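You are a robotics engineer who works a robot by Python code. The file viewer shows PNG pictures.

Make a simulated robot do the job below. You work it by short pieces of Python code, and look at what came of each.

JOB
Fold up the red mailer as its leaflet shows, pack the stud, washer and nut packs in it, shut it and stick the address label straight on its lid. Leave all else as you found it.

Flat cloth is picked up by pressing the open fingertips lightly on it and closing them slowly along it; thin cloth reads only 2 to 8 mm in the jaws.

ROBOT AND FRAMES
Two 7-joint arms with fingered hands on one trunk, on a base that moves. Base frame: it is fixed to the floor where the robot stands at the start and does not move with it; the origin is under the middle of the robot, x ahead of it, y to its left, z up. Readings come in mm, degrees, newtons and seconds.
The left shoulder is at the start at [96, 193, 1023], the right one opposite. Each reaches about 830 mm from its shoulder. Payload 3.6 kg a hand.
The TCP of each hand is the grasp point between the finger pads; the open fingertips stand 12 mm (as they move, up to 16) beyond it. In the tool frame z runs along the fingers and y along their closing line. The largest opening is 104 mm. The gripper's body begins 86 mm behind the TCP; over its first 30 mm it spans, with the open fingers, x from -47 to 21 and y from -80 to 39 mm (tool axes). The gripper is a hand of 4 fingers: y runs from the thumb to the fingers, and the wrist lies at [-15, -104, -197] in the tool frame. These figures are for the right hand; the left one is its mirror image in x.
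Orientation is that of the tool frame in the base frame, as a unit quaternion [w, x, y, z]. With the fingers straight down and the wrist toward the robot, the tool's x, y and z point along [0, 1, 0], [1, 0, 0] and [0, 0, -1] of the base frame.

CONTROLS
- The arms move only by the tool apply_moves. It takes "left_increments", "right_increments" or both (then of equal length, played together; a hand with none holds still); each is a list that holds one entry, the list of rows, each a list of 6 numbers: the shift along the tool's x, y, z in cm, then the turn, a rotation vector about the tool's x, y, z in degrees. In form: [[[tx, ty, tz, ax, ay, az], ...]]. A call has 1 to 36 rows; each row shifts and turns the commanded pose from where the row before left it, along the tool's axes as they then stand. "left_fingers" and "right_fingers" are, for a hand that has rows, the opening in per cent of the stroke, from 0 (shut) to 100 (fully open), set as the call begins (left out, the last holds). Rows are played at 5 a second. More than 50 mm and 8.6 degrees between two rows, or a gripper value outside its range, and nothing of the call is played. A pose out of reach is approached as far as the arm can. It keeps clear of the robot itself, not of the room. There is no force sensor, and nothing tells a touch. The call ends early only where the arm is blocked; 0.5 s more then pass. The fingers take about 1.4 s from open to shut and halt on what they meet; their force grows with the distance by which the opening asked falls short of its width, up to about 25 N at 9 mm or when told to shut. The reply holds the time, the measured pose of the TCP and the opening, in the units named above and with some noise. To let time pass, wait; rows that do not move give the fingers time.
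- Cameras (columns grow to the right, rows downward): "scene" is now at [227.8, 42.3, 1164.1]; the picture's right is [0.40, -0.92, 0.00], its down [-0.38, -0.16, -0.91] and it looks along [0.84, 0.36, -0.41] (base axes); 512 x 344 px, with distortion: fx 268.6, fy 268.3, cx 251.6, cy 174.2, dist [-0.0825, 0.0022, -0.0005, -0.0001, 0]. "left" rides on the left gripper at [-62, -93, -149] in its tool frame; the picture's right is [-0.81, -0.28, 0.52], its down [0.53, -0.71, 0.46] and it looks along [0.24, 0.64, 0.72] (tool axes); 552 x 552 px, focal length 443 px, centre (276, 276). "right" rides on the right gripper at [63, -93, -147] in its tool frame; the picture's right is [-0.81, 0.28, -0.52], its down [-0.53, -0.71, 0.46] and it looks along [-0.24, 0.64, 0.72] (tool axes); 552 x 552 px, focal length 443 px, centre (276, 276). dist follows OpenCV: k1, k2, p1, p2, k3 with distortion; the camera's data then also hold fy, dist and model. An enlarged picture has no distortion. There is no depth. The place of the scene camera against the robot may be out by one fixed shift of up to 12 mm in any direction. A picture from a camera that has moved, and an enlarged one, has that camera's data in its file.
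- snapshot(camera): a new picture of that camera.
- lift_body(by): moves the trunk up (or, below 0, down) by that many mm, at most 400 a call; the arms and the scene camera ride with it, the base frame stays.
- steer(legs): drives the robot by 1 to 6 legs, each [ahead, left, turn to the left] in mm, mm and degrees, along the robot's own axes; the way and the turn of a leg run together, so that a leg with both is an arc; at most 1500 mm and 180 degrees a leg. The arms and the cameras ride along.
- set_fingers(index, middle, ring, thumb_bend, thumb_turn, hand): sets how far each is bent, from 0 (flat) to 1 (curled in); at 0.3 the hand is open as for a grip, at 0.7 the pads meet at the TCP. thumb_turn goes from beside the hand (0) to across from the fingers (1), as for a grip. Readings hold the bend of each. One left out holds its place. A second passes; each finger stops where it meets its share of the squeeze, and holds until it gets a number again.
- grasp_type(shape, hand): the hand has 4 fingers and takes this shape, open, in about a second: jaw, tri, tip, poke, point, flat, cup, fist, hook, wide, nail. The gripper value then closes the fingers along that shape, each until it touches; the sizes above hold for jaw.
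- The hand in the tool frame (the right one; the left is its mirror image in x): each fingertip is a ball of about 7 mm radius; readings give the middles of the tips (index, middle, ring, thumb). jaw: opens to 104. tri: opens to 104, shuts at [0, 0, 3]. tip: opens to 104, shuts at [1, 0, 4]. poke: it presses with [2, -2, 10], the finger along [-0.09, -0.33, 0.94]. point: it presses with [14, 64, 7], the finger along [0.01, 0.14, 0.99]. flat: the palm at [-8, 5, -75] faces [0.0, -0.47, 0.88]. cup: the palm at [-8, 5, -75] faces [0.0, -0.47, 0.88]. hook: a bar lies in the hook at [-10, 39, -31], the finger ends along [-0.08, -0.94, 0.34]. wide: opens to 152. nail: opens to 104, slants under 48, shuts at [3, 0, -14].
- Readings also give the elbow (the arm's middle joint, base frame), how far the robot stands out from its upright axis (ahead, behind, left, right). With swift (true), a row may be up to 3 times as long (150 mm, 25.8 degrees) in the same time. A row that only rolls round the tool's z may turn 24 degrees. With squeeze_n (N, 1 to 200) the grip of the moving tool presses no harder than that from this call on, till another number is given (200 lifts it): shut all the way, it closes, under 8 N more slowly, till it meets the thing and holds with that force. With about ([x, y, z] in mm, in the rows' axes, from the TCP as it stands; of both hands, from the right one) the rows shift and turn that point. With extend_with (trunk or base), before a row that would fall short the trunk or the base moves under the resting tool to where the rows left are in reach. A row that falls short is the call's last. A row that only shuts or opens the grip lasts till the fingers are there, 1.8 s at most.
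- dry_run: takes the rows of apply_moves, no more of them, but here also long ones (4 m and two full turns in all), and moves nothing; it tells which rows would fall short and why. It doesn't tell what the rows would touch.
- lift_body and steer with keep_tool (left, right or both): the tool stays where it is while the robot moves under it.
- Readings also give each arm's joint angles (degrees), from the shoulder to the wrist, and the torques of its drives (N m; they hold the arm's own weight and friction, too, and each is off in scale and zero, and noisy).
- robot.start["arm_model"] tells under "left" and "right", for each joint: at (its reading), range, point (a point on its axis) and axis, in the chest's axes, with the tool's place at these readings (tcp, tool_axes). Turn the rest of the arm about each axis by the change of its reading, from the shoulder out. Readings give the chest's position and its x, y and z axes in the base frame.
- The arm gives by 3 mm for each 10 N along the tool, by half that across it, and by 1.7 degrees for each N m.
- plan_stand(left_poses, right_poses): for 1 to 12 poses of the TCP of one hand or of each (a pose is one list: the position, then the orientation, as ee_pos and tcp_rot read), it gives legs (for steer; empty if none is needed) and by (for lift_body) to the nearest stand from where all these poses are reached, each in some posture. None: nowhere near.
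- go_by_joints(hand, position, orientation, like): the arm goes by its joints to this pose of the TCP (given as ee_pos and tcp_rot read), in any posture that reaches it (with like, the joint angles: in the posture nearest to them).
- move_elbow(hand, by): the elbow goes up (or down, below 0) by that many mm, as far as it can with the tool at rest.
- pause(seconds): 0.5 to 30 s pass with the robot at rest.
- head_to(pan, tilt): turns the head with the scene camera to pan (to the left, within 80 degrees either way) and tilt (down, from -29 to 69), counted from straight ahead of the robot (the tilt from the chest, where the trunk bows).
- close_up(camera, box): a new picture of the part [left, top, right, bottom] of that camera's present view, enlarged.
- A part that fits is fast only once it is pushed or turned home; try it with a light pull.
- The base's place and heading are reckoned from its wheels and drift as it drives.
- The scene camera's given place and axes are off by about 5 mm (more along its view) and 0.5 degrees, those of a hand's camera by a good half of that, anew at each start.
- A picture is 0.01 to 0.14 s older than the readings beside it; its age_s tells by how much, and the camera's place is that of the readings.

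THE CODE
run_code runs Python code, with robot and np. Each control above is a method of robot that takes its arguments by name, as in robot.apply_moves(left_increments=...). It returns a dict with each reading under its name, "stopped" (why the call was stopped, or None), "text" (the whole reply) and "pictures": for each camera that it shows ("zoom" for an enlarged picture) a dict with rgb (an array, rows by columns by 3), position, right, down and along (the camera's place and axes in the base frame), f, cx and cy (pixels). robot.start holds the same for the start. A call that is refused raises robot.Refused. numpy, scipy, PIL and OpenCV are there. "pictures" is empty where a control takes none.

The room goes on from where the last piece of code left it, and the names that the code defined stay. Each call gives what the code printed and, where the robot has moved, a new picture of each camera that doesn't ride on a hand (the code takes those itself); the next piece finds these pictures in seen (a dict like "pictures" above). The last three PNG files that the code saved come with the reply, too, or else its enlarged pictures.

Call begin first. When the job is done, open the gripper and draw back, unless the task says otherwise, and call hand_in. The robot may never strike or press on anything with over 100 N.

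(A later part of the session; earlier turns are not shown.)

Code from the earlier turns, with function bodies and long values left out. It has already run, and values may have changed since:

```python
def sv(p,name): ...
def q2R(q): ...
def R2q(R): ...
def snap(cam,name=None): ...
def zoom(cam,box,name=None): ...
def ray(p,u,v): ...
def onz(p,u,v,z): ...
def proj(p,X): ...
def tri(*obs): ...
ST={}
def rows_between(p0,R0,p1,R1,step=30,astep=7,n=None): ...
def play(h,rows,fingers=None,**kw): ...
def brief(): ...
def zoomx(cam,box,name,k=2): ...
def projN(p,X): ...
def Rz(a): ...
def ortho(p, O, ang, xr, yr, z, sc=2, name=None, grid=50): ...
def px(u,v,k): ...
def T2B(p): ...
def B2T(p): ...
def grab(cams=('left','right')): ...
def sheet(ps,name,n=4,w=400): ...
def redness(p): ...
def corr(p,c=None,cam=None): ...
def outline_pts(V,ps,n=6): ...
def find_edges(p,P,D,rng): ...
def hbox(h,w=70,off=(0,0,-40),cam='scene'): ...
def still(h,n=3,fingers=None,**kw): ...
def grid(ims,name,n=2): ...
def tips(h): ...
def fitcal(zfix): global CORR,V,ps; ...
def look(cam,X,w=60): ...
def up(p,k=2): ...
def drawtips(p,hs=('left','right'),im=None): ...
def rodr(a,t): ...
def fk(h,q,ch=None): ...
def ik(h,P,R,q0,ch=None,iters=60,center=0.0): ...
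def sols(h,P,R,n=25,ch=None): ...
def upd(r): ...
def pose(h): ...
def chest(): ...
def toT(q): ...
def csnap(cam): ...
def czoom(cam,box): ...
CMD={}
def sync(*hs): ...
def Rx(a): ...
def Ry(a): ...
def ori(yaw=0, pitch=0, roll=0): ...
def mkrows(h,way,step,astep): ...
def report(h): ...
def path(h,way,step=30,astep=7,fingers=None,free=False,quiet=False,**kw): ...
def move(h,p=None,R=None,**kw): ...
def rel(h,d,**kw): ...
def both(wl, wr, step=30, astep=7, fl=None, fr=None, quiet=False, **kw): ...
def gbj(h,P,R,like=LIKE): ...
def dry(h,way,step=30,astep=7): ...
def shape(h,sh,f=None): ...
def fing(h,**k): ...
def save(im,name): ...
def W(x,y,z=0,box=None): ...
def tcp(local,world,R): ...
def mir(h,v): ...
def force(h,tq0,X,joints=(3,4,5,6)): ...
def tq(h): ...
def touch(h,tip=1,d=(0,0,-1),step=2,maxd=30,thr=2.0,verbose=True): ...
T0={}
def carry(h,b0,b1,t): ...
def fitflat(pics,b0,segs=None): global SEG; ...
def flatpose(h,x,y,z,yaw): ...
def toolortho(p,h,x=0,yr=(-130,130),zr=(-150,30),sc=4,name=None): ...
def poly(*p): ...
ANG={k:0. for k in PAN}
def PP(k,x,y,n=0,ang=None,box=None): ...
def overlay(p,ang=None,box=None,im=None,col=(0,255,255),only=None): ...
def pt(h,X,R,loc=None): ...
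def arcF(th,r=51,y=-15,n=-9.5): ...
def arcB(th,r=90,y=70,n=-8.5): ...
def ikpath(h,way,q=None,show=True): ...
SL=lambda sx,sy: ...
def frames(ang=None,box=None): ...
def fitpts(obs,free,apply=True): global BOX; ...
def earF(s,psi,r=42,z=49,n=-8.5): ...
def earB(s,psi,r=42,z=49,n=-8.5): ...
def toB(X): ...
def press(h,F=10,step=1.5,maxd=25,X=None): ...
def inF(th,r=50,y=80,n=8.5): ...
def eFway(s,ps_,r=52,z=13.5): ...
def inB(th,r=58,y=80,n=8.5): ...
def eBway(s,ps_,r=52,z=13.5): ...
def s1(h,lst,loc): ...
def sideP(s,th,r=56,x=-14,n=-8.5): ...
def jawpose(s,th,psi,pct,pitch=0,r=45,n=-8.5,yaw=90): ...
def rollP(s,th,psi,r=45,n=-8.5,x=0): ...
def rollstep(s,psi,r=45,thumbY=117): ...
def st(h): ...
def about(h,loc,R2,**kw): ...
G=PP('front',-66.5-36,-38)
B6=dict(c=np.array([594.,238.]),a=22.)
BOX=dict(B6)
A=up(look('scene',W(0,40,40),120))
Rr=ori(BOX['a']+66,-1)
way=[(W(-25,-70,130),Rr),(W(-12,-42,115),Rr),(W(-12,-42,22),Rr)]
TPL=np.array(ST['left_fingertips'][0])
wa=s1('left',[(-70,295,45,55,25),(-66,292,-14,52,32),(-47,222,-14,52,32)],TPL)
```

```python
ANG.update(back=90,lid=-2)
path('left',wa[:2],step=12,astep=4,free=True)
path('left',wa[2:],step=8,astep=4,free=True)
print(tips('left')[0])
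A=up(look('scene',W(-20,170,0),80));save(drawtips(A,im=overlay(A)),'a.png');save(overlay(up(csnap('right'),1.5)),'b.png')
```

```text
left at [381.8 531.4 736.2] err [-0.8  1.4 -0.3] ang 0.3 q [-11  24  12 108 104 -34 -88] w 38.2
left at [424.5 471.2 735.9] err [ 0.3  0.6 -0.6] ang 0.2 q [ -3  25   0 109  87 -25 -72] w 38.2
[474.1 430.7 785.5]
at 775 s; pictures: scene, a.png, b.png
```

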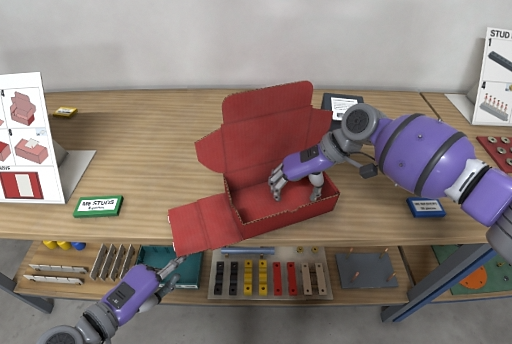

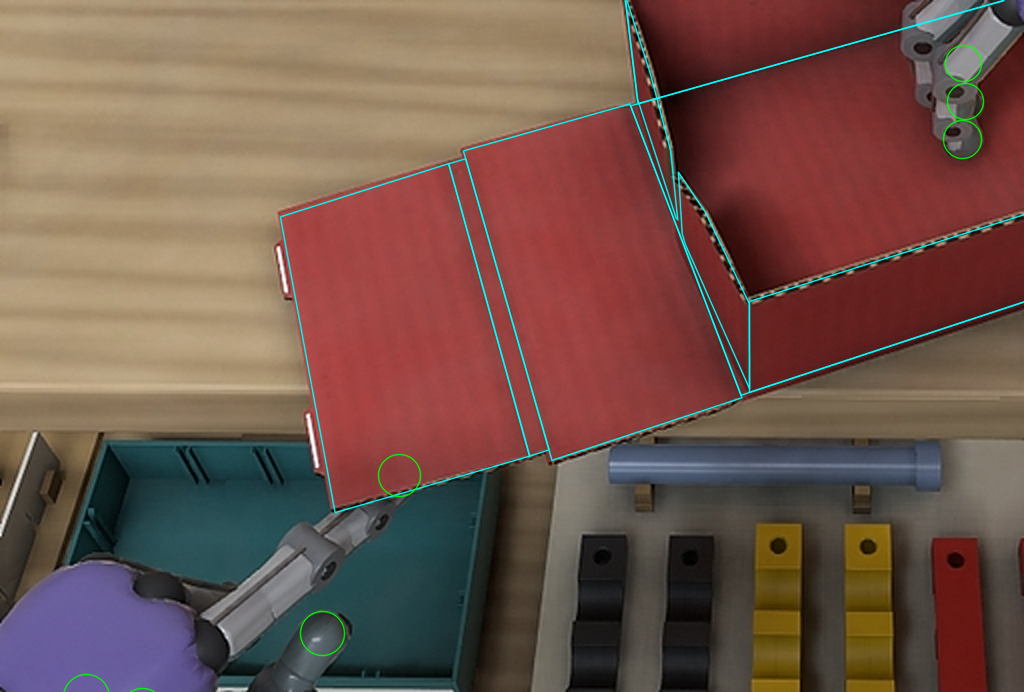

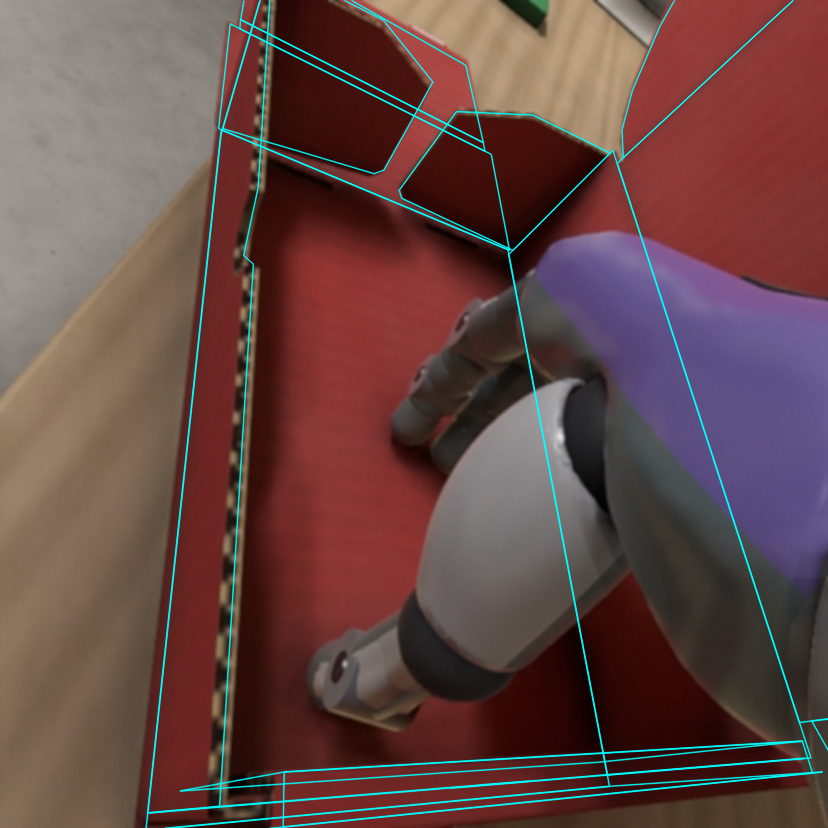

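```python
def rollP2(s,th,psi,r=45,n=-8.5,x=0):
    sg=1 if s=='L' else -1
    return PP('i'+s,x,sg*(180+r),n,ang={'s'+s:th,'p'+s:psi/2,'i'+s:psi/2})
lst=((0,0,-47,52,32),(10,7,-46,52,32),(20,14,-44,55,30),(32,22,-38,60,26),(45,26,-30,65,22),(58,28,-24,68,18),(70,30,-20,72,14),(80,30,-18,74,10),(89,32,-18,75,8))
way=[pt('left',rollP2('L',th,p,43,x=x),ori(BOX['a']-yw,pi),TPL) for th,p,x,yw,pi in lst]
dry('left',way)
path('left',way[:5],step=6,astep=3);print(ST['left_fingertips'][0]);A0=up(look('scene',W(-10,140,50),80))
path('left',way[5:],step=6,astep=3);print(ST['left_fingertips'][0]);A=up(look('scene',W(-10,110,70),80))
save(overlay(A0,dict(sL=45,pL=13,iL=13)),'a.png');save(overlay(A,dict(sL=89,pL=16,iL=16)),'b.png')
```

```text
every row is in reach
left fingertips at the last pose, as now bent (base frame): [[448.0, 445.0, 914.0], [389.0, 519.0, 950.0], [396.0, 533.0, 956.0], [403.0, 470.0, 925.0]]
left at [460.1 453.  852.7] err [ 0.6  0.8 -0.6] ang 0.1 q [ 13  36   0 125  63 -52 -30] w 41.6
[-8.0, 84.8, -11.6]
left at [508.  387.4 896. ] err [1.2 0.4 1. ] ang 0.5 q [ 46  32 -21 119  56 -77 -16] w 42.0
[-8.0, 84.8, -11.6]
at 785 s; pictures: scene, a.png, b.png
```

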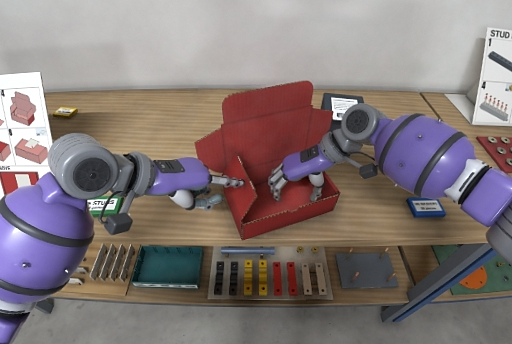

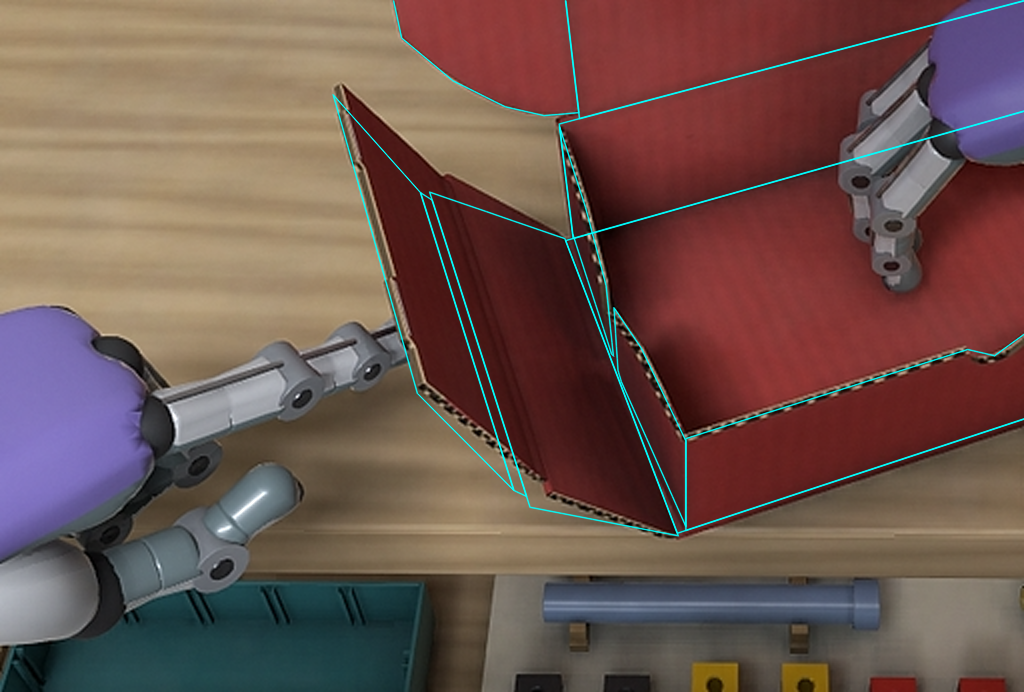

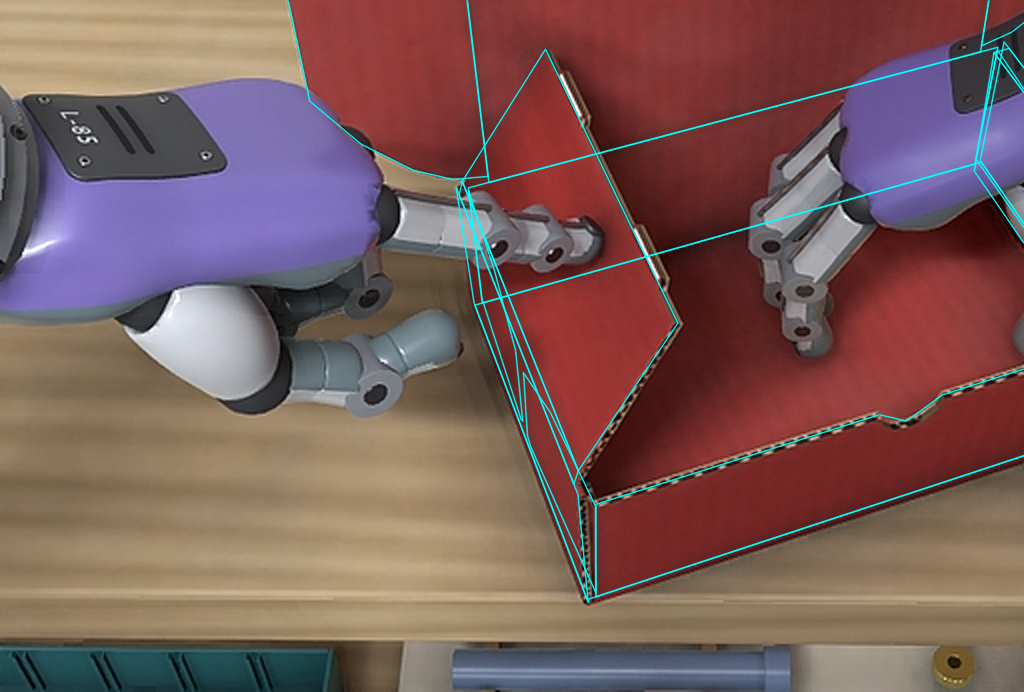

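```python
lst=((80,24,-18,74,10,-8.5),(70,16,-18,74,12,-8.5),(60,8,-18,74,15,-8.5),(50,0,-18,74,18,-10),(48,0,-18,74,18,-35))
path('left',[pt('left',rollP2('L',th,p,43,n=n,x=x),ori(BOX['a']-yw,pi),TPL) for th,p,x,yw,pi,n in lst],step=7,astep=3)
move('left',W(-15,300,95),ori(BOX['a']-75,15),step=15,free=True)
shape('left','jaw',45);still('left',2,45,squeeze_n=200);print(ST['left_fingertips'])
ANG.update(sL=50)
A=up(look('scene',W(-10,170,80),90));save(drawtips(A,im=overlay(A)),'b.png')
```

```text
left at [468.7 493.8 830.7] err [ 0.5 -0.1 -0. ] ang 0.3 q [ 18  41   0 114  78 -59 -47] w 41.9
left at [478.3 516.8 894.2] err [ 0.7  2.4 -0.8] ang 0.3 q [ 24  47   3 117  82 -67 -39] w 41.9
[[-5.9, 30.6, 5.2], [11.2, 30.0, 3.7], [27.6, 31.1, -0.3], [0.5, -31.9, 2.8]]
at 794 s; pictures: scene, b.png
```

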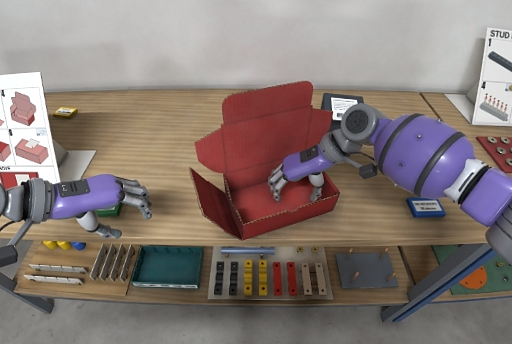

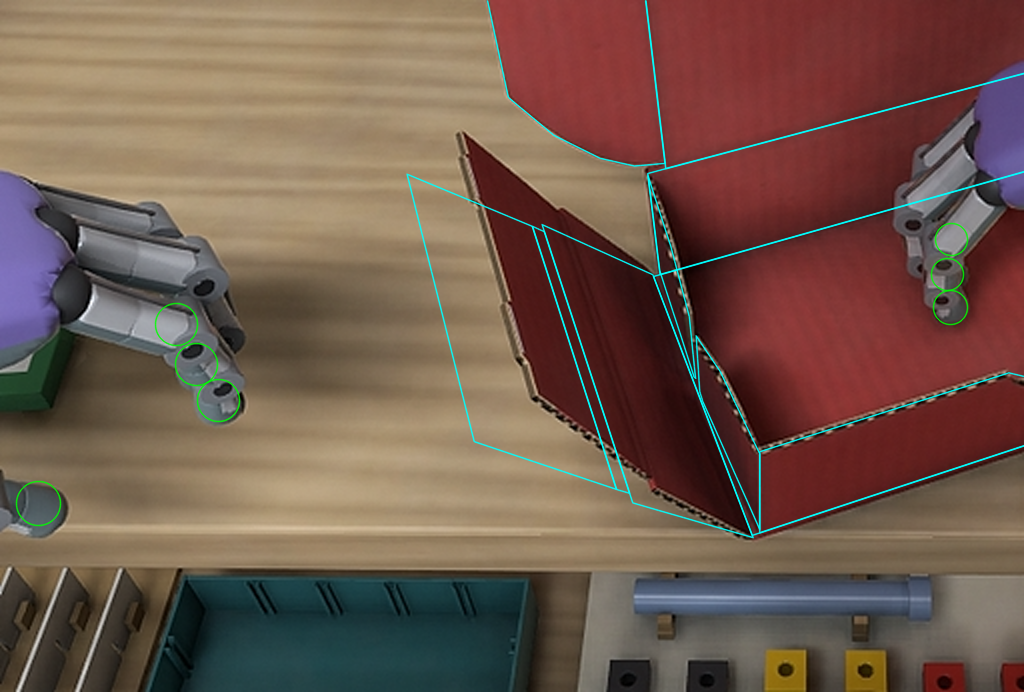

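```python
_rp=rollP;rollP=rollP2
wa=[jawpose('L',58,6,45,35,n=-32,yaw=82)]
wb=[jawpose('L',th,ps_,45,pi,yaw=yw) for th,ps_,pi,yw in((58,6,35,84),(66,12,28,86),(74,19,20,88),(82,25,13,90),(90,32,7,90),(90,45,3,90),(90,58,0,90),(90,70,0,90))]
rollP=_rp
wc=[jawpose('L',90,p,45,0) for p in(82,94)]
dry('left',wa+wb+wc)
path('left',wa,step=12,free=True)
path('left',wb+wc,step=6,astep=4);ANG.update(sL=90);st('left')
A=up(look('scene',W(-10,80,60),60));save(overlay(A,dict(pL=62,iL=32)),'a.png');save(overlay(up(csnap('right'),1.5),dict(pL=62,iL=32)),'c.png')
```

```text
every row is in reach
left fingertips at the last pose, as now bent (base frame): [[468.0, 416.0, 875.0], [482.0, 425.0, 875.0], [496.0, 434.0, 879.0], [438.0, 470.0, 877.0]]
left at [505.7 437.1 877. ] err [ 0.6 -2.   2.4] ang 0.3 q [ 27  33  -1 106  93 -61 -61] w 46.8
left at [554.4 314.7 879.3] err [ 0.9 -1.   0.2] ang 0.2 q [ 65  21 -37  95  59 -81 -27] w 47.6
w 47.6 idx [-16.4  54.8  75. ] mid [ 0.3 54.3 75.8] thumb [ -9.9 118.1  76.4] err [ 0.9 -1.   0.2]
at 802 s; pictures: scene, a.png, c.png
```

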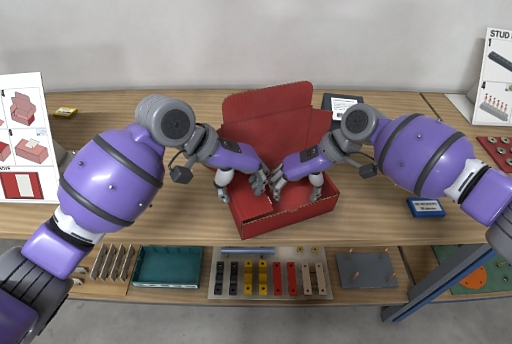

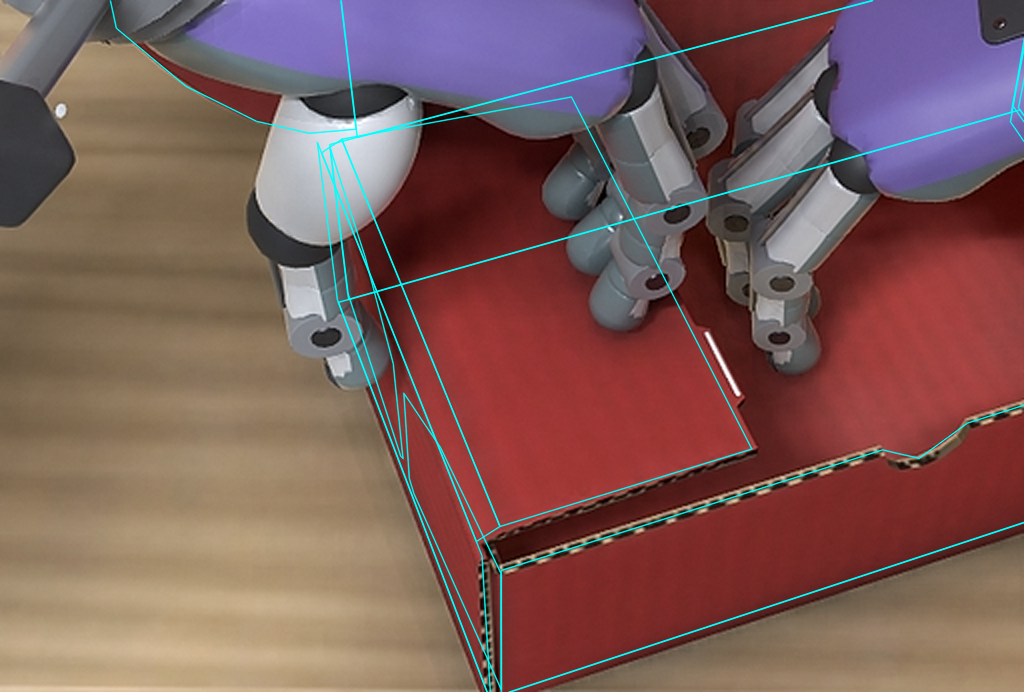

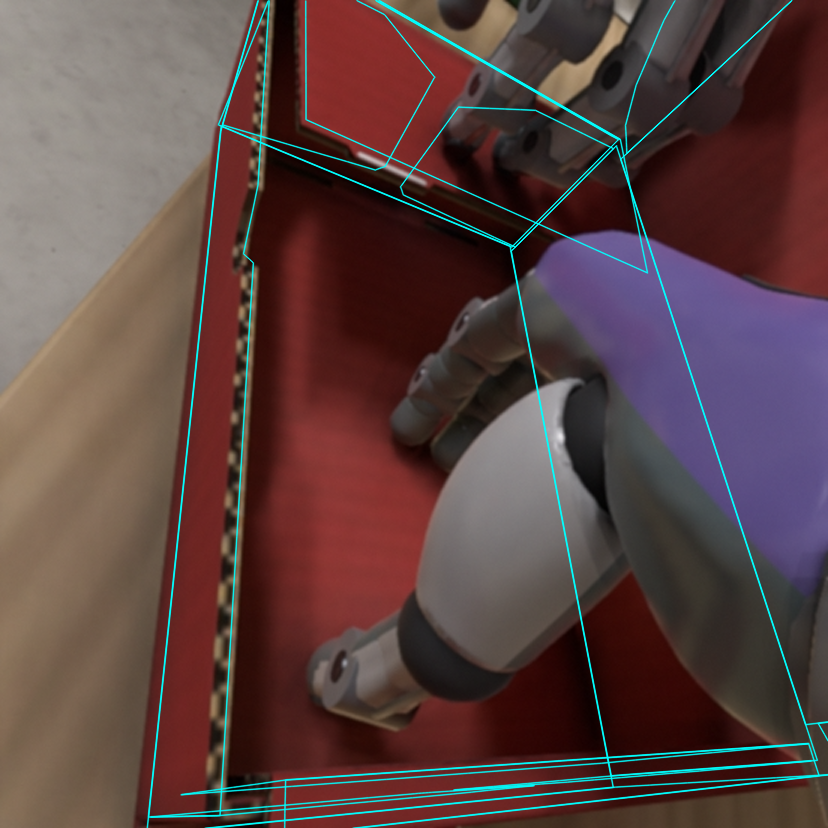

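```python
path('left',[jawpose('L',90,p,45,0) for p in(104,114,122)],step=4,astep=4);st('left')
for p in(132,143,154,162): rollstep('L',p,r=47)
A=up(look('scene',W(-10,80,40),55));save(A,'b.png');save(up(look('right',W(-10,90,10),150),1.5),'c.png')
```

```text
left at [552.8 317.7 856.4] err [0.1 0.  1.2] ang 0.2 q [ 63  22 -38  94  58 -78 -29] w 47.4
w 47.4 idx [-16.2  59.5  52.2] mid [ 0.6 58.3 53.1] thumb [-10.4 121.4  53.5] err [0.1 0.  1.2]
132 pct 40 w 42.4 want [ 0.  60.9 41.9] mid [ 0.8 58.7 40.9] thumb [-10.7 115.4  41.7] err [ 0.6 -0.1 -0.6]
143 pct 35 w 35.0 want [ 0.  66.4 34.3] mid [-0.8 67.2 33.6] thumb [-11.8 116.   34.9] err [-0.9  0.9 -0.5]
154 pct 28 w 30.0 want [-0.  73.3 28.2] mid [ 0.6 74.6 27.5] thumb [-11.  115.2  30.5] err [-0.4  1.4 -0.1]
162 pct 23 w 25.0 want [ 0.  78.9 24.7] mid [ 0.5 78.2 25.5] thumb [-11.5 116.1  28. ] err [0.1 0.8 0.9]
at 812 s; pictures: scene, b.png, c.png
```

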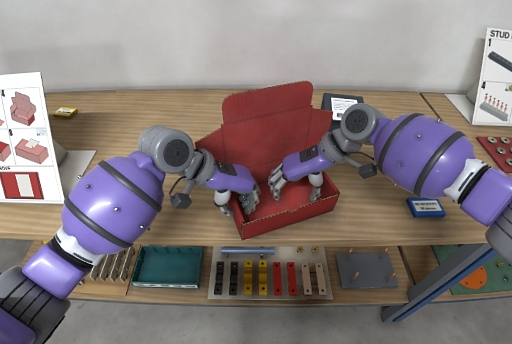

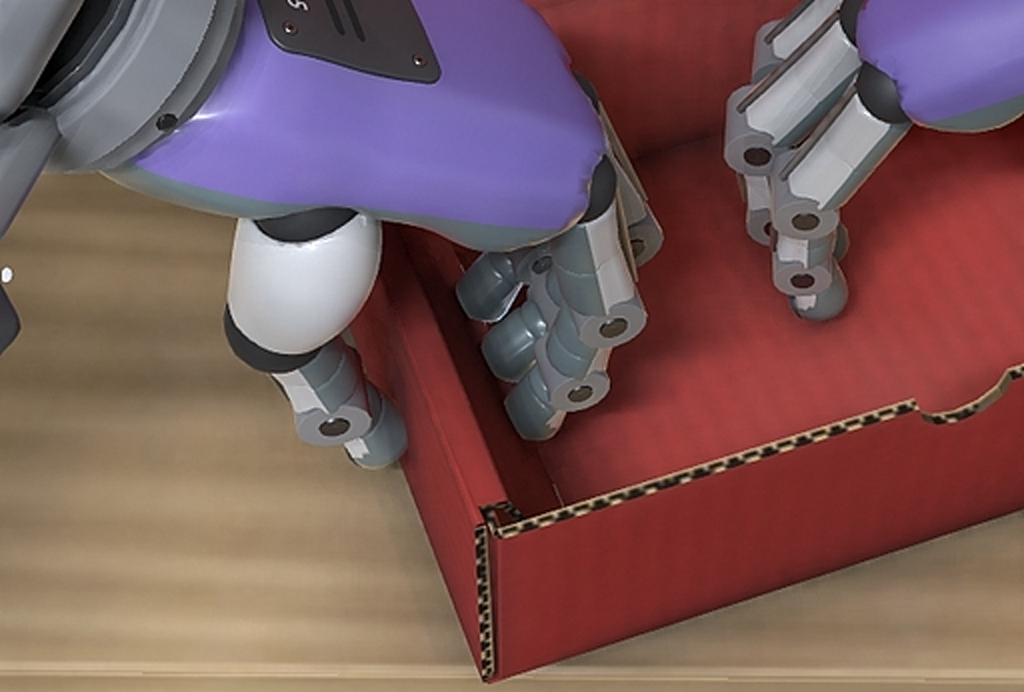

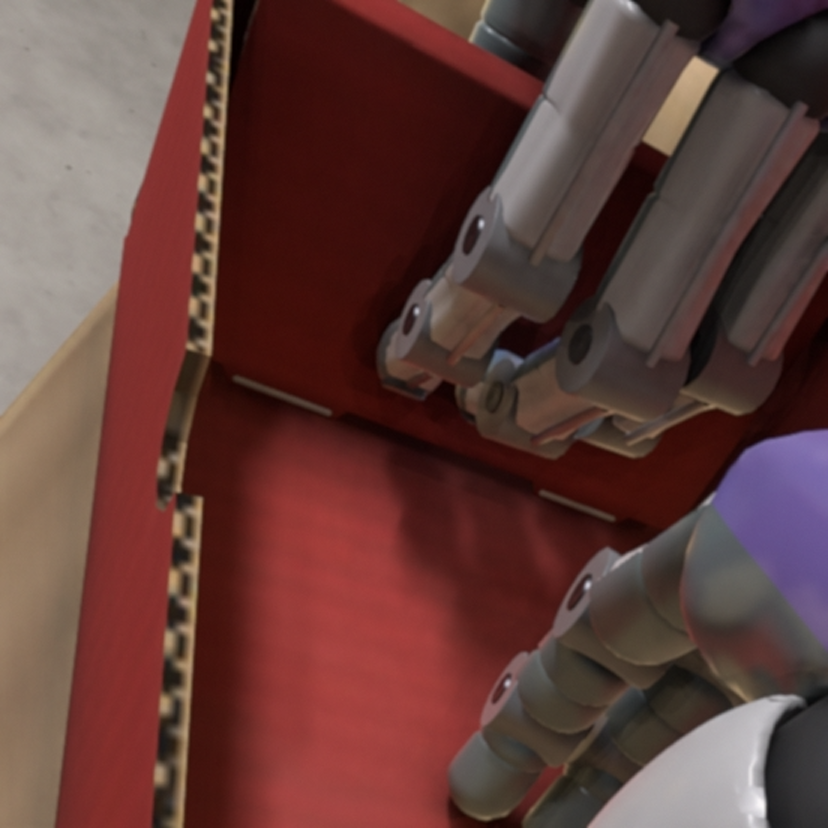

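```python
rel('left',[0,0,1.5],quiet=True)
TH0=W(-10.5,116,29)
for pi,pct,sq in((3,14,14),(6,6,18),(9,0,20),(11,0,30),(12,0,30)):
    R2=ori(BOX['a']-90,pi);loc=np.array(ST['left_fingertips'][3]);w=ST['left_grip_width']
    loc[1]+=min(2.0,max(0,(w-9)/2));loc[0]=0;loc[2]=2.5
    move('left',tcp(loc,TH0,R2),R2,quiet=True);still('left',2,pct,squeeze_n=sq);st('left')
    if ST['left_grip_width']<9.3:break
A=up(look('scene',W(-10,80,40),55));save(A,'b.png');save(up(look('right',W(-10,90,10),150),1.5),'c.png')
```

```text
w 21.8 idx [-16.4  83.2  29.6] mid [ 0.9 81.8 29.2] thumb [ -9.9 115.1  27.4] err [ 0.3  0.7 -1.3]
w 20.5 idx [-15.4  84.8  29.2] mid [ 1.3 84.4 29.5] thumb [-10.1 115.4  27.6] err [ 1.1 -0.7 -1.3]
w 17.8 idx [-16.5  89.2  29.4] mid [ 0.7 87.5 30.3] thumb [-10.  117.3  27.6] err [ 0.2  0.  -1.7]
w 12.6 idx [-16.8  95.1  28.7] mid [ 1.3 94.3 29.7] thumb [-11.1 113.4  28.3] err [ 1.2 -0.4 -3.3]
w 9.9 idx [-17.7  97.4  29.6] mid [ 1.3 97.  31.1] thumb [-12.2 116.4  28.3] err [ 0.8 -1.1 -1.4]
at 821 s; pictures: scene, b.png, c.png
```

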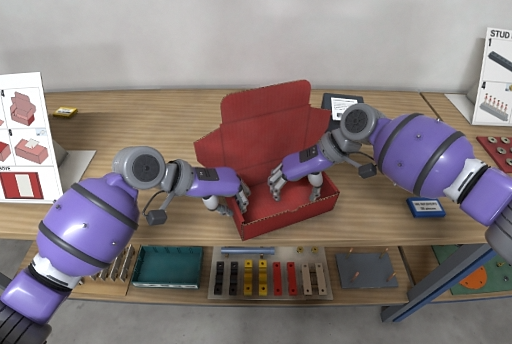

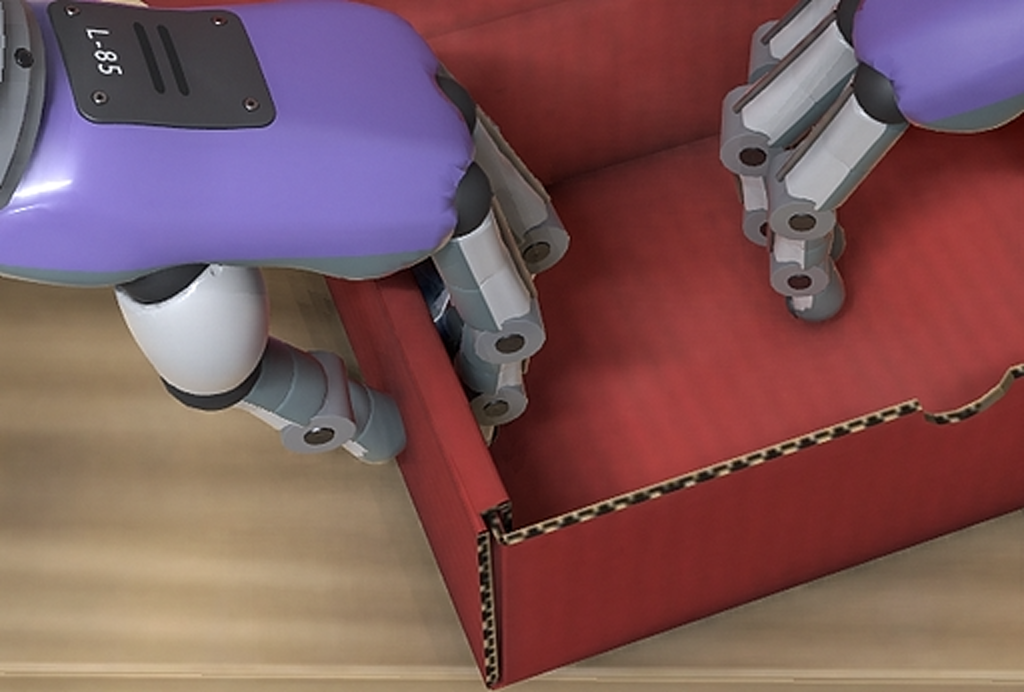

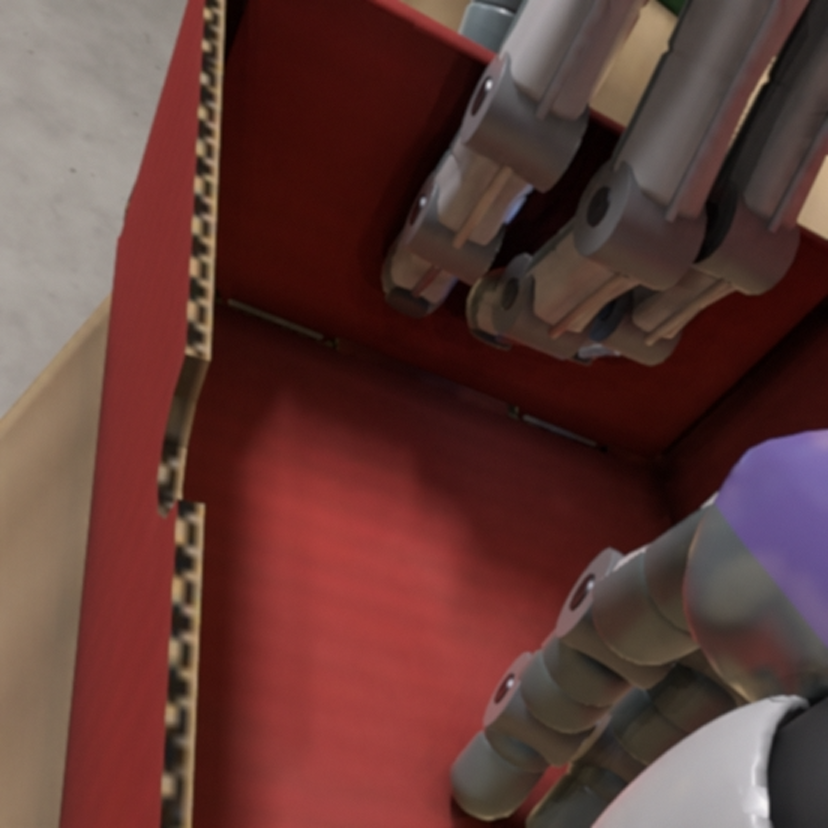

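```python
import inspect
print(BOX, ANG)
print(pose('left'), pose('right'))
print(tips('left'))
save(look('right',W(0,100,5),70)['rgb'] if isinstance(look('right',W(0,100,5),70),dict) else look('right',W(0,100,5),70),'a.png')
```

```text
{'c': array([593.4, 237.2]), 'a': np.float64(19.80897481479187)} {'base': 0.0, 'front': np.float64(85.21291432794625), 'back': 90, 'lid': -2, 'tuck': 0.0, 'eFL': np.float64(86.45519230489927), 'eBL': np.float64(87.45258319026286), 'sL': 90, 'pL': 0.0, 'iL': 0.0, 'wL': 0.0, 'eFR': 90, 'eBR': 90, 'sR': 90, 'pR': 90, 'iR': 90, 'wR': 0.0}
(array([546.9, 336.5, 831.3]), array([[ 0.9,  0.3,  0.1],
       [ 0.3, -0.9, -0.2],
       [ 0. ,  0.2, -1. ]])) (array([597.5, 196.7, 814.2]), array([[-1. ,  0.1,  0. ],
       [ 0.1,  1. , -0. ],
       [-0. , -0. , -1. ]]))
[[543.7 322.8 829.6]
 [561.7 328.9 831.1]
 [576.8 334.6 835. ]
 [542.4 342.6 828.3]]
at 821 s; pictures: a.png
```

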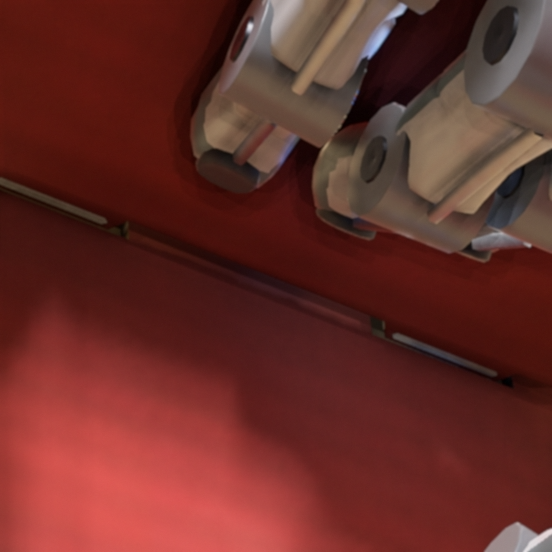

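```python
for pi in(6,0,-4): about('left',ST['left_fingertips'][3],ori(BOX['a']-90,pi))
p1=look('right',W(0,100,5),70)
still('left',2,14,squeeze_n=200);still('left',2,30)
p2=look('right',W(0,100,5),70)
grid([p1['rgb'],p2['rgb']],'a.png',2)
print(tips('left'))
```

```text
left at [547.2 334.2 832.1] err [ 1.  -3.1  0.1] ang 0.3 q [ 56  25 -34  95  63 -71 -37] w 9.2
left at [547.5 334.1 832.3] err [ 1.3 -3.2  1.2] ang 0.5 q [ 60  24 -37  94  59 -75 -32] w 8.9
left at [547.1 334.5 831.9] err [ 0.8 -2.7  1.4] ang 0.5 q [ 62  23 -39  93  57 -78 -30] w 8.5
[[547.4 314.2 825.3]
 [563.3 319.  824.3]
 [578.8 323.8 828.2]
 [537.5 358.9 828.8]]
at 825 s; pictures: scene, a.png
```

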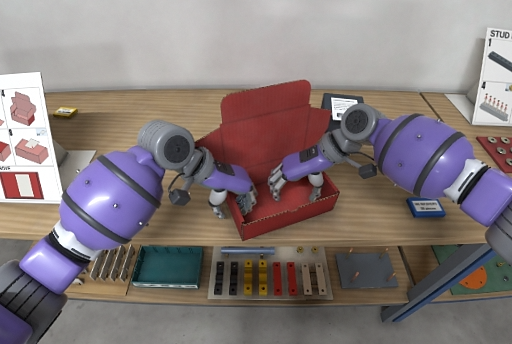

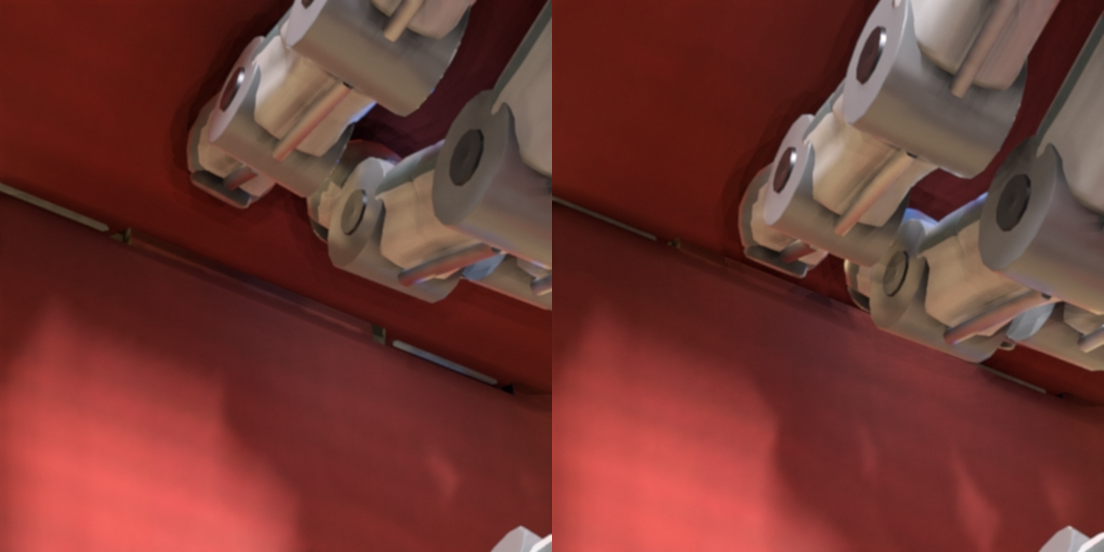

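```python
rel('left',[0,0,70])
p1=look('right',W(0,100,5),110)
ANG.update(pL=90,iL=90,eFL=90,eBL=90,front=90)
rel('right',[0,0,16]);rel('right',[0,0,85])
p2=csnap('right');p3=csnap('left')
grid([p1['rgb'],p2['rgb'],p3['rgb']],'a.png',3)
```

```text
left at [546.  337.8 900.2] err [-0.3  0.6 -0.3] ang 0.1 q [ 68  24 -37  99  60 -87 -24] w 33.1
right at [595.8 191.8 823.4] err [-0.2 -1.4  1. ] ang 0.1 q [ 84  32 -67  70  95 -65 -61] w 62.8
right at [595.1 192.4 906.8] err [-0.9 -0.8 -0.6] ang 0.1 q [ 92  36 -66  78  97 -71 -52] w 63.3
at 828 s; pictures: scene, a.png
```

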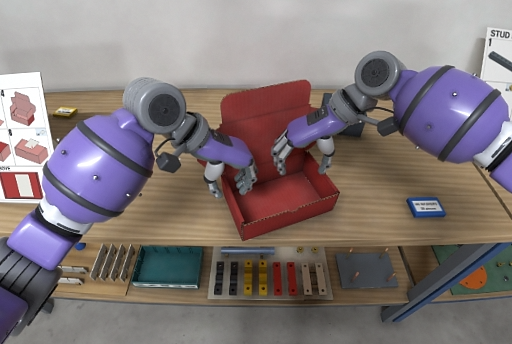

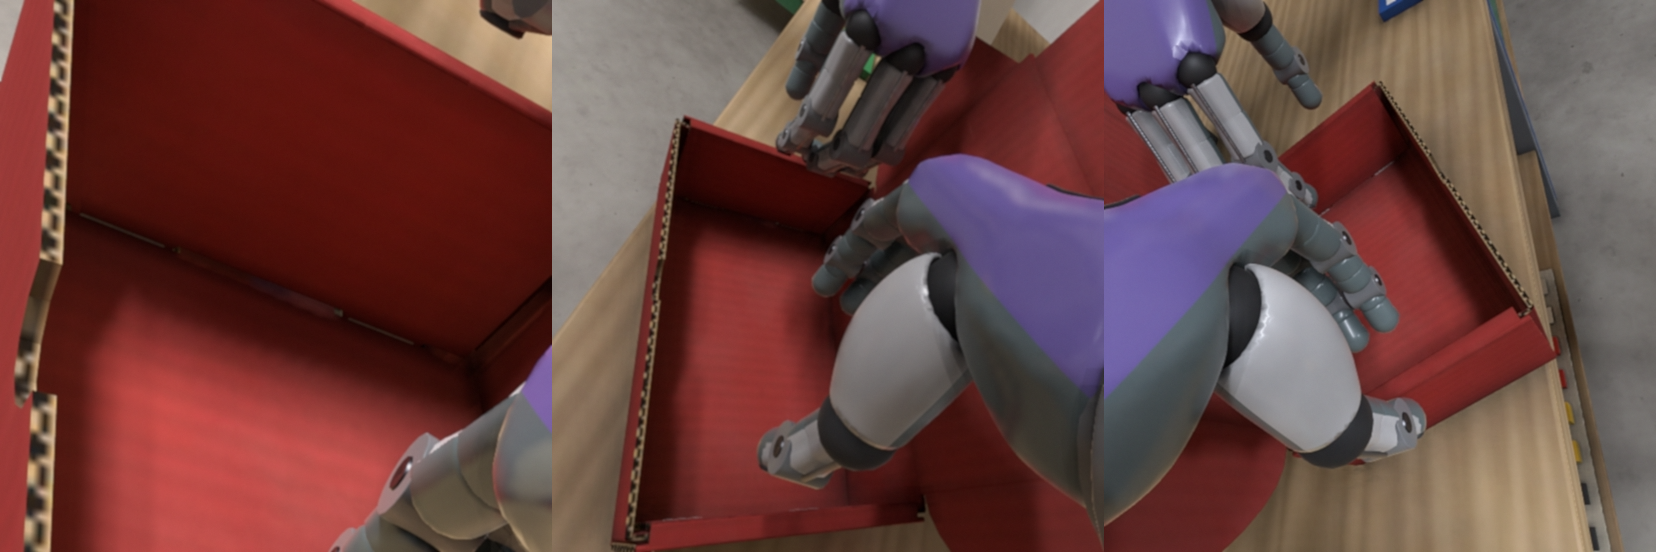

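```python
wl=[(CMD['left'][0]+[0,10,50],None),([540,470,960],ori(-35,0)),([560,640,930],ori(0,0))]
wr=[(CMD['right'][0]+[0,-10,50],None),([560,50,960],ori(40,0)),([560,-100,930],ori(0,0))]
print(dry('left',wl));print(dry('right',wr))
```

```text
every row is in reach
left fingertips at the last pose, as now bent (base frame): [[405.0, 760.0, 927.0], [401.0, 776.0, 926.0], [398.0, 792.0, 930.0], [359.0, 754.0, 927.0]]
{'stopped': None, 'text': 'every row is in reach\nleft fingertips at the last pose, as now bent (base frame): [[405.0, 760.0, 927.0], [401.0, 776.0, 926.0], [398.0, 792.0, 930.0], [359.0, 754.0, 927.0]]', 'every row is in reach': '', 'left fingertips at the last pose, as now bent (base frame)': [[405.0, 760.0, 927.0], [401.0, 776.0, 926.0], [398.0, 792.0, 930.0], [359.0, 754.0, 927.0]], 'pictures': {}}
every row is in reach
right fingertips at the last pose, as now bent (base frame): [[605.0, 59.0, 926.0], [608.0, 42.0, 926.0], [613.0, 27.0, 930.0], [529.0, 33.0, 927.0]]
{'stopped': None, 'text': 'every row is in reach\nright fingertips at the last pose, as now bent (base frame): [[605.0, 59.0, 926.0], [608.0, 42.0, 926.0], [613.0, 27.0, 930.0], [529.0, 33.0, 927.0]]', 'every row is in reach': '', 'right fingertips at the last pose, as now bent (base frame)': [[605.0, 59.0, 926.0], [608.0, 42.0, 926.0], [613.0, 27.0, 930.0], [529.0, 33.0, 927.0]], 'pictures': {}}
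at 828 s; pictures: scene
```

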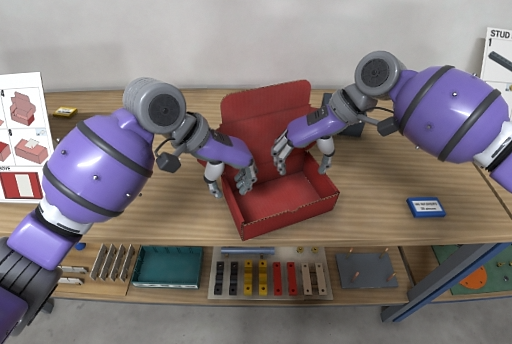

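```python
both(wl,wr,fl=60,fr=60)
ps=csnap('scene');pl=csnap('left');pr=csnap('right')
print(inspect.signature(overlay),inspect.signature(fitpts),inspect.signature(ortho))
z=look('scene',W(0,0,60),90)
save(overlay(z,ANG,BOX),'b.png')
grid([pl['rgb'],pr['rgb']],'a.png',2)
```

```text
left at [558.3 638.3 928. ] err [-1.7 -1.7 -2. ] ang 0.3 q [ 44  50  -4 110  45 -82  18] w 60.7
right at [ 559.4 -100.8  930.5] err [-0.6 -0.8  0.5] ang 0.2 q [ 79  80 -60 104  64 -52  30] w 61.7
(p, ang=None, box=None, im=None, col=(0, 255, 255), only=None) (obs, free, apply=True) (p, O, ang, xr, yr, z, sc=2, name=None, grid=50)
at 832 s; pictures: scene, b.png, a.png
```

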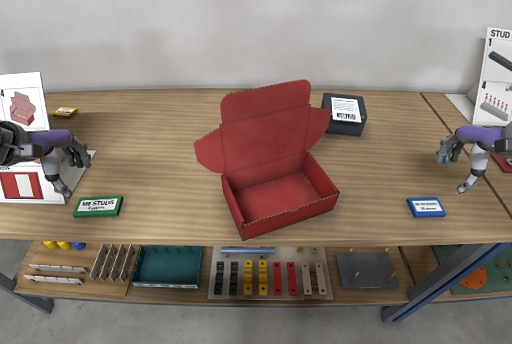

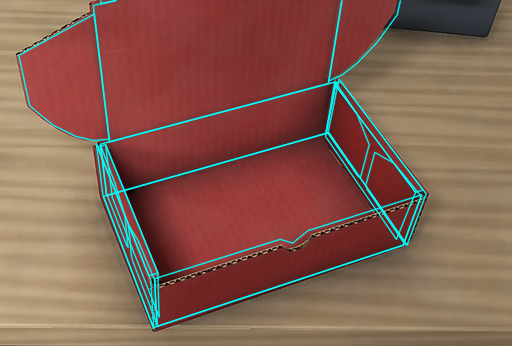

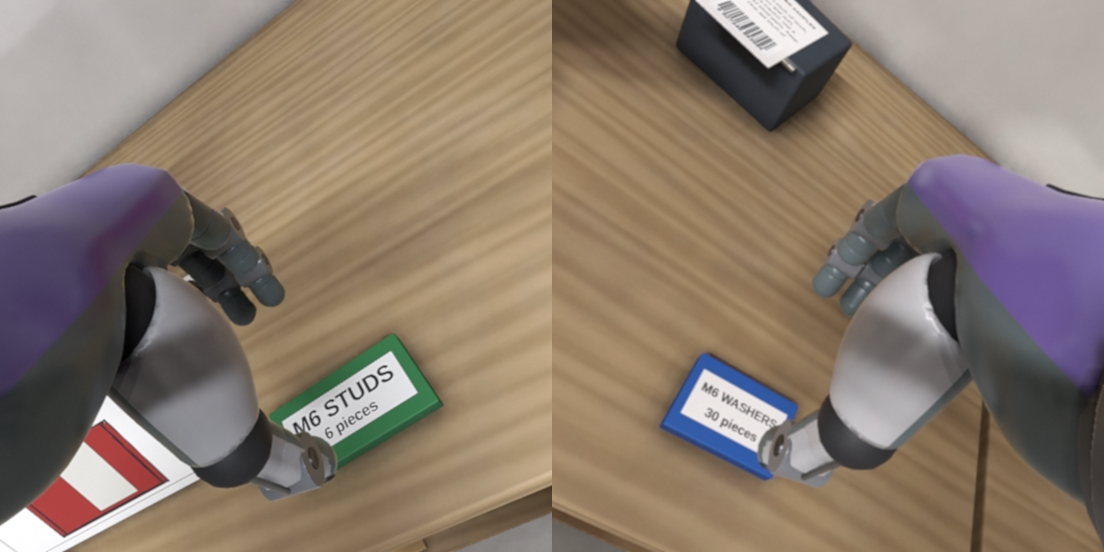

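```python
for p,pts,z in ((pl,[(394,335),(441,402),(271,417)],812),(pr,[(704-552,353),(661-552,426),(797-552,403),(768-552,478)],811)):
    print([onz(p,u,v,z) for u,v in pts])
a=ortho(pl,(0,0),0,(520,640),(580,720),812,4,'o1.png',20)
b=ortho(pr,(0,0),0,(505,625),(-180,-40),811,4,'o2.png',20)
z=czoom('scene',[40,95,90,129]);save(z['rgb'],'c.png')
```

```text
[array([604.8, 603.7, 812. ]), array([553.6, 599.3, 812. ]), array([597.6, 705.7, 812. ])]
[array([591.7, -72.7, 811. ]), array([540.5, -71.5, 811. ]), array([ 593.1, -144.9,  811. ]), array([ 541.5, -143.7,  811. ])]
at 832 s; pictures: o1.png, o2.png, c.png
```

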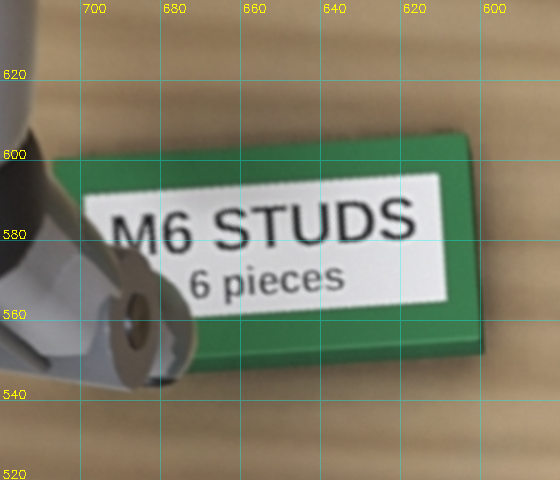

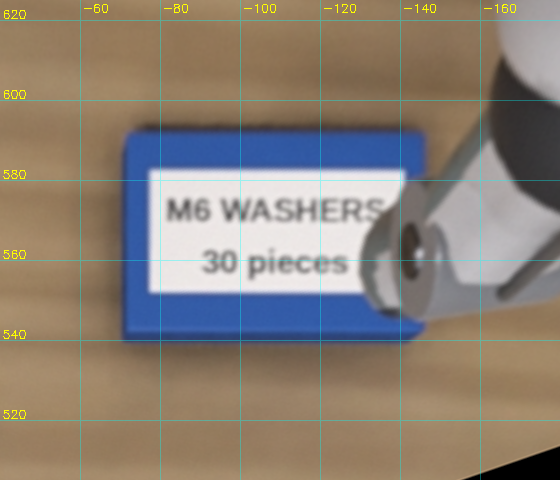

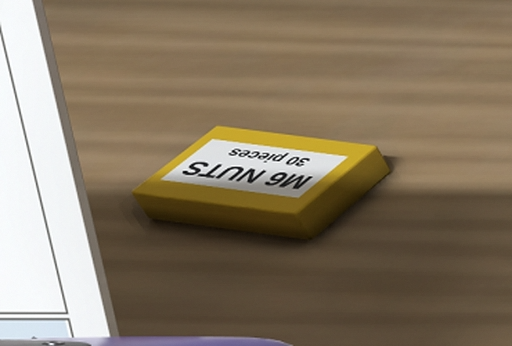

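```python
shape('left','tri',72);shape('right','tri',70)
move('left',[577,653,860],ori(4,0),free=True)
move('left',[577,653,830],ori(4,0),free=True)
print(tips('left'))
pl=csnap('left')
rel('left',[0,0,-18.5])
print(tips('left'))
still('left',8,0,squeeze_n=10)
print(tips('left'));report('left')
pl2=csnap('left')
grid([pl['rgb'],pl2['rgb']],'a.png',2)
```

```text
left at [575.9 651.6 860.3] err [-1.1 -1.4  0.3] ang 0.3 q [ 41  45  -7 101  38 -73  17] w 75.1
left at [576.3 654.5 828.4] err [-0.7  1.5 -1.6] ang 0.4 q [ 39  44  -8  98  36 -68  16] w 75.1
[[620.2 648.5 824.3]
 [619.3 665.9 825.1]
 [568.3 678.8 883.5]
 [531.6 651.1 825. ]]
left at [576.  654.7 810.2] err [-0.8  1.1 -0.7] ang 0.4 q [ 38  43  -8  96  35 -65  15] w 75.1
[[619.9 648.8 806.4]
 [619.8 666.6 807.3]
 [567.6 679.4 865.1]
 [531.2 651.2 806.5]]
[[606.4 647.4 808. ]
 [604.6 665.2 808.7]
 [566.6 678.4 874.3]
 [543.9 651.7 809.3]]
left at [575.7 654.  812.6] err [-1.1  0.4  1.7] ang 0.4 q [ 38  43  -8  96  35 -65  15] w 46.1
at 841 s; pictures: scene, a.png
```

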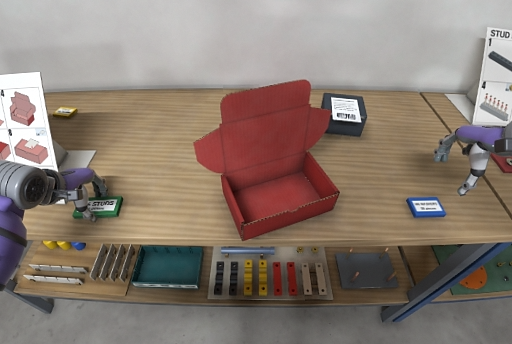

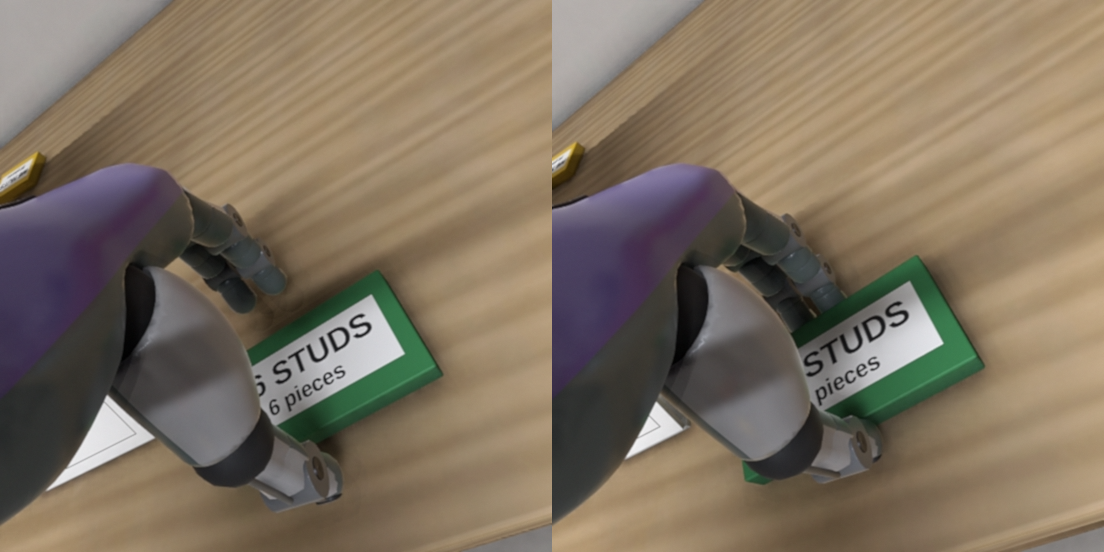

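```python
rel('left',[0,0,30],step=10);rel('left',[0,0,90])
tgt=W(-4,0,0)
way=[([570,450,935],ori(10,0)),([tgt[0],tgt[1],925],ori(BOX['a'],0))]
r=dry('left',way)
path('left',way,free=True)
pl=csnap('left');ps=look('scene',W(0,0,60),90)
grid([overlay(pl,ANG,BOX),overlay(ps,ANG,BOX)],'a.png',2)
```

```text
left at [576.7 654.3 841.4] err [-0.1  0.6  0.5] ang 0.5 q [ 40  44  -7  99  37 -69  16] w 45.9
left at [576.2 654.5 931.4] err [-0.5  0.9  0.5] ang 0.4 q [ 47  49  -5 106  43 -82  19] w 45.8
every row is in reach
left fingertips at the last pose, as now bent (base frame): [[543.0, 387.0, 923.0], [533.0, 401.0, 923.0], [495.0, 395.0, 991.0], [487.0, 359.0, 924.0]]
left at [591.8 235.7 927.7] err [ 2.1 -0.1  2.7] ang 0.3 q [  81    1  -60   88   12 -108   75] w 45.8
at 847 s; pictures: scene, a.png
```

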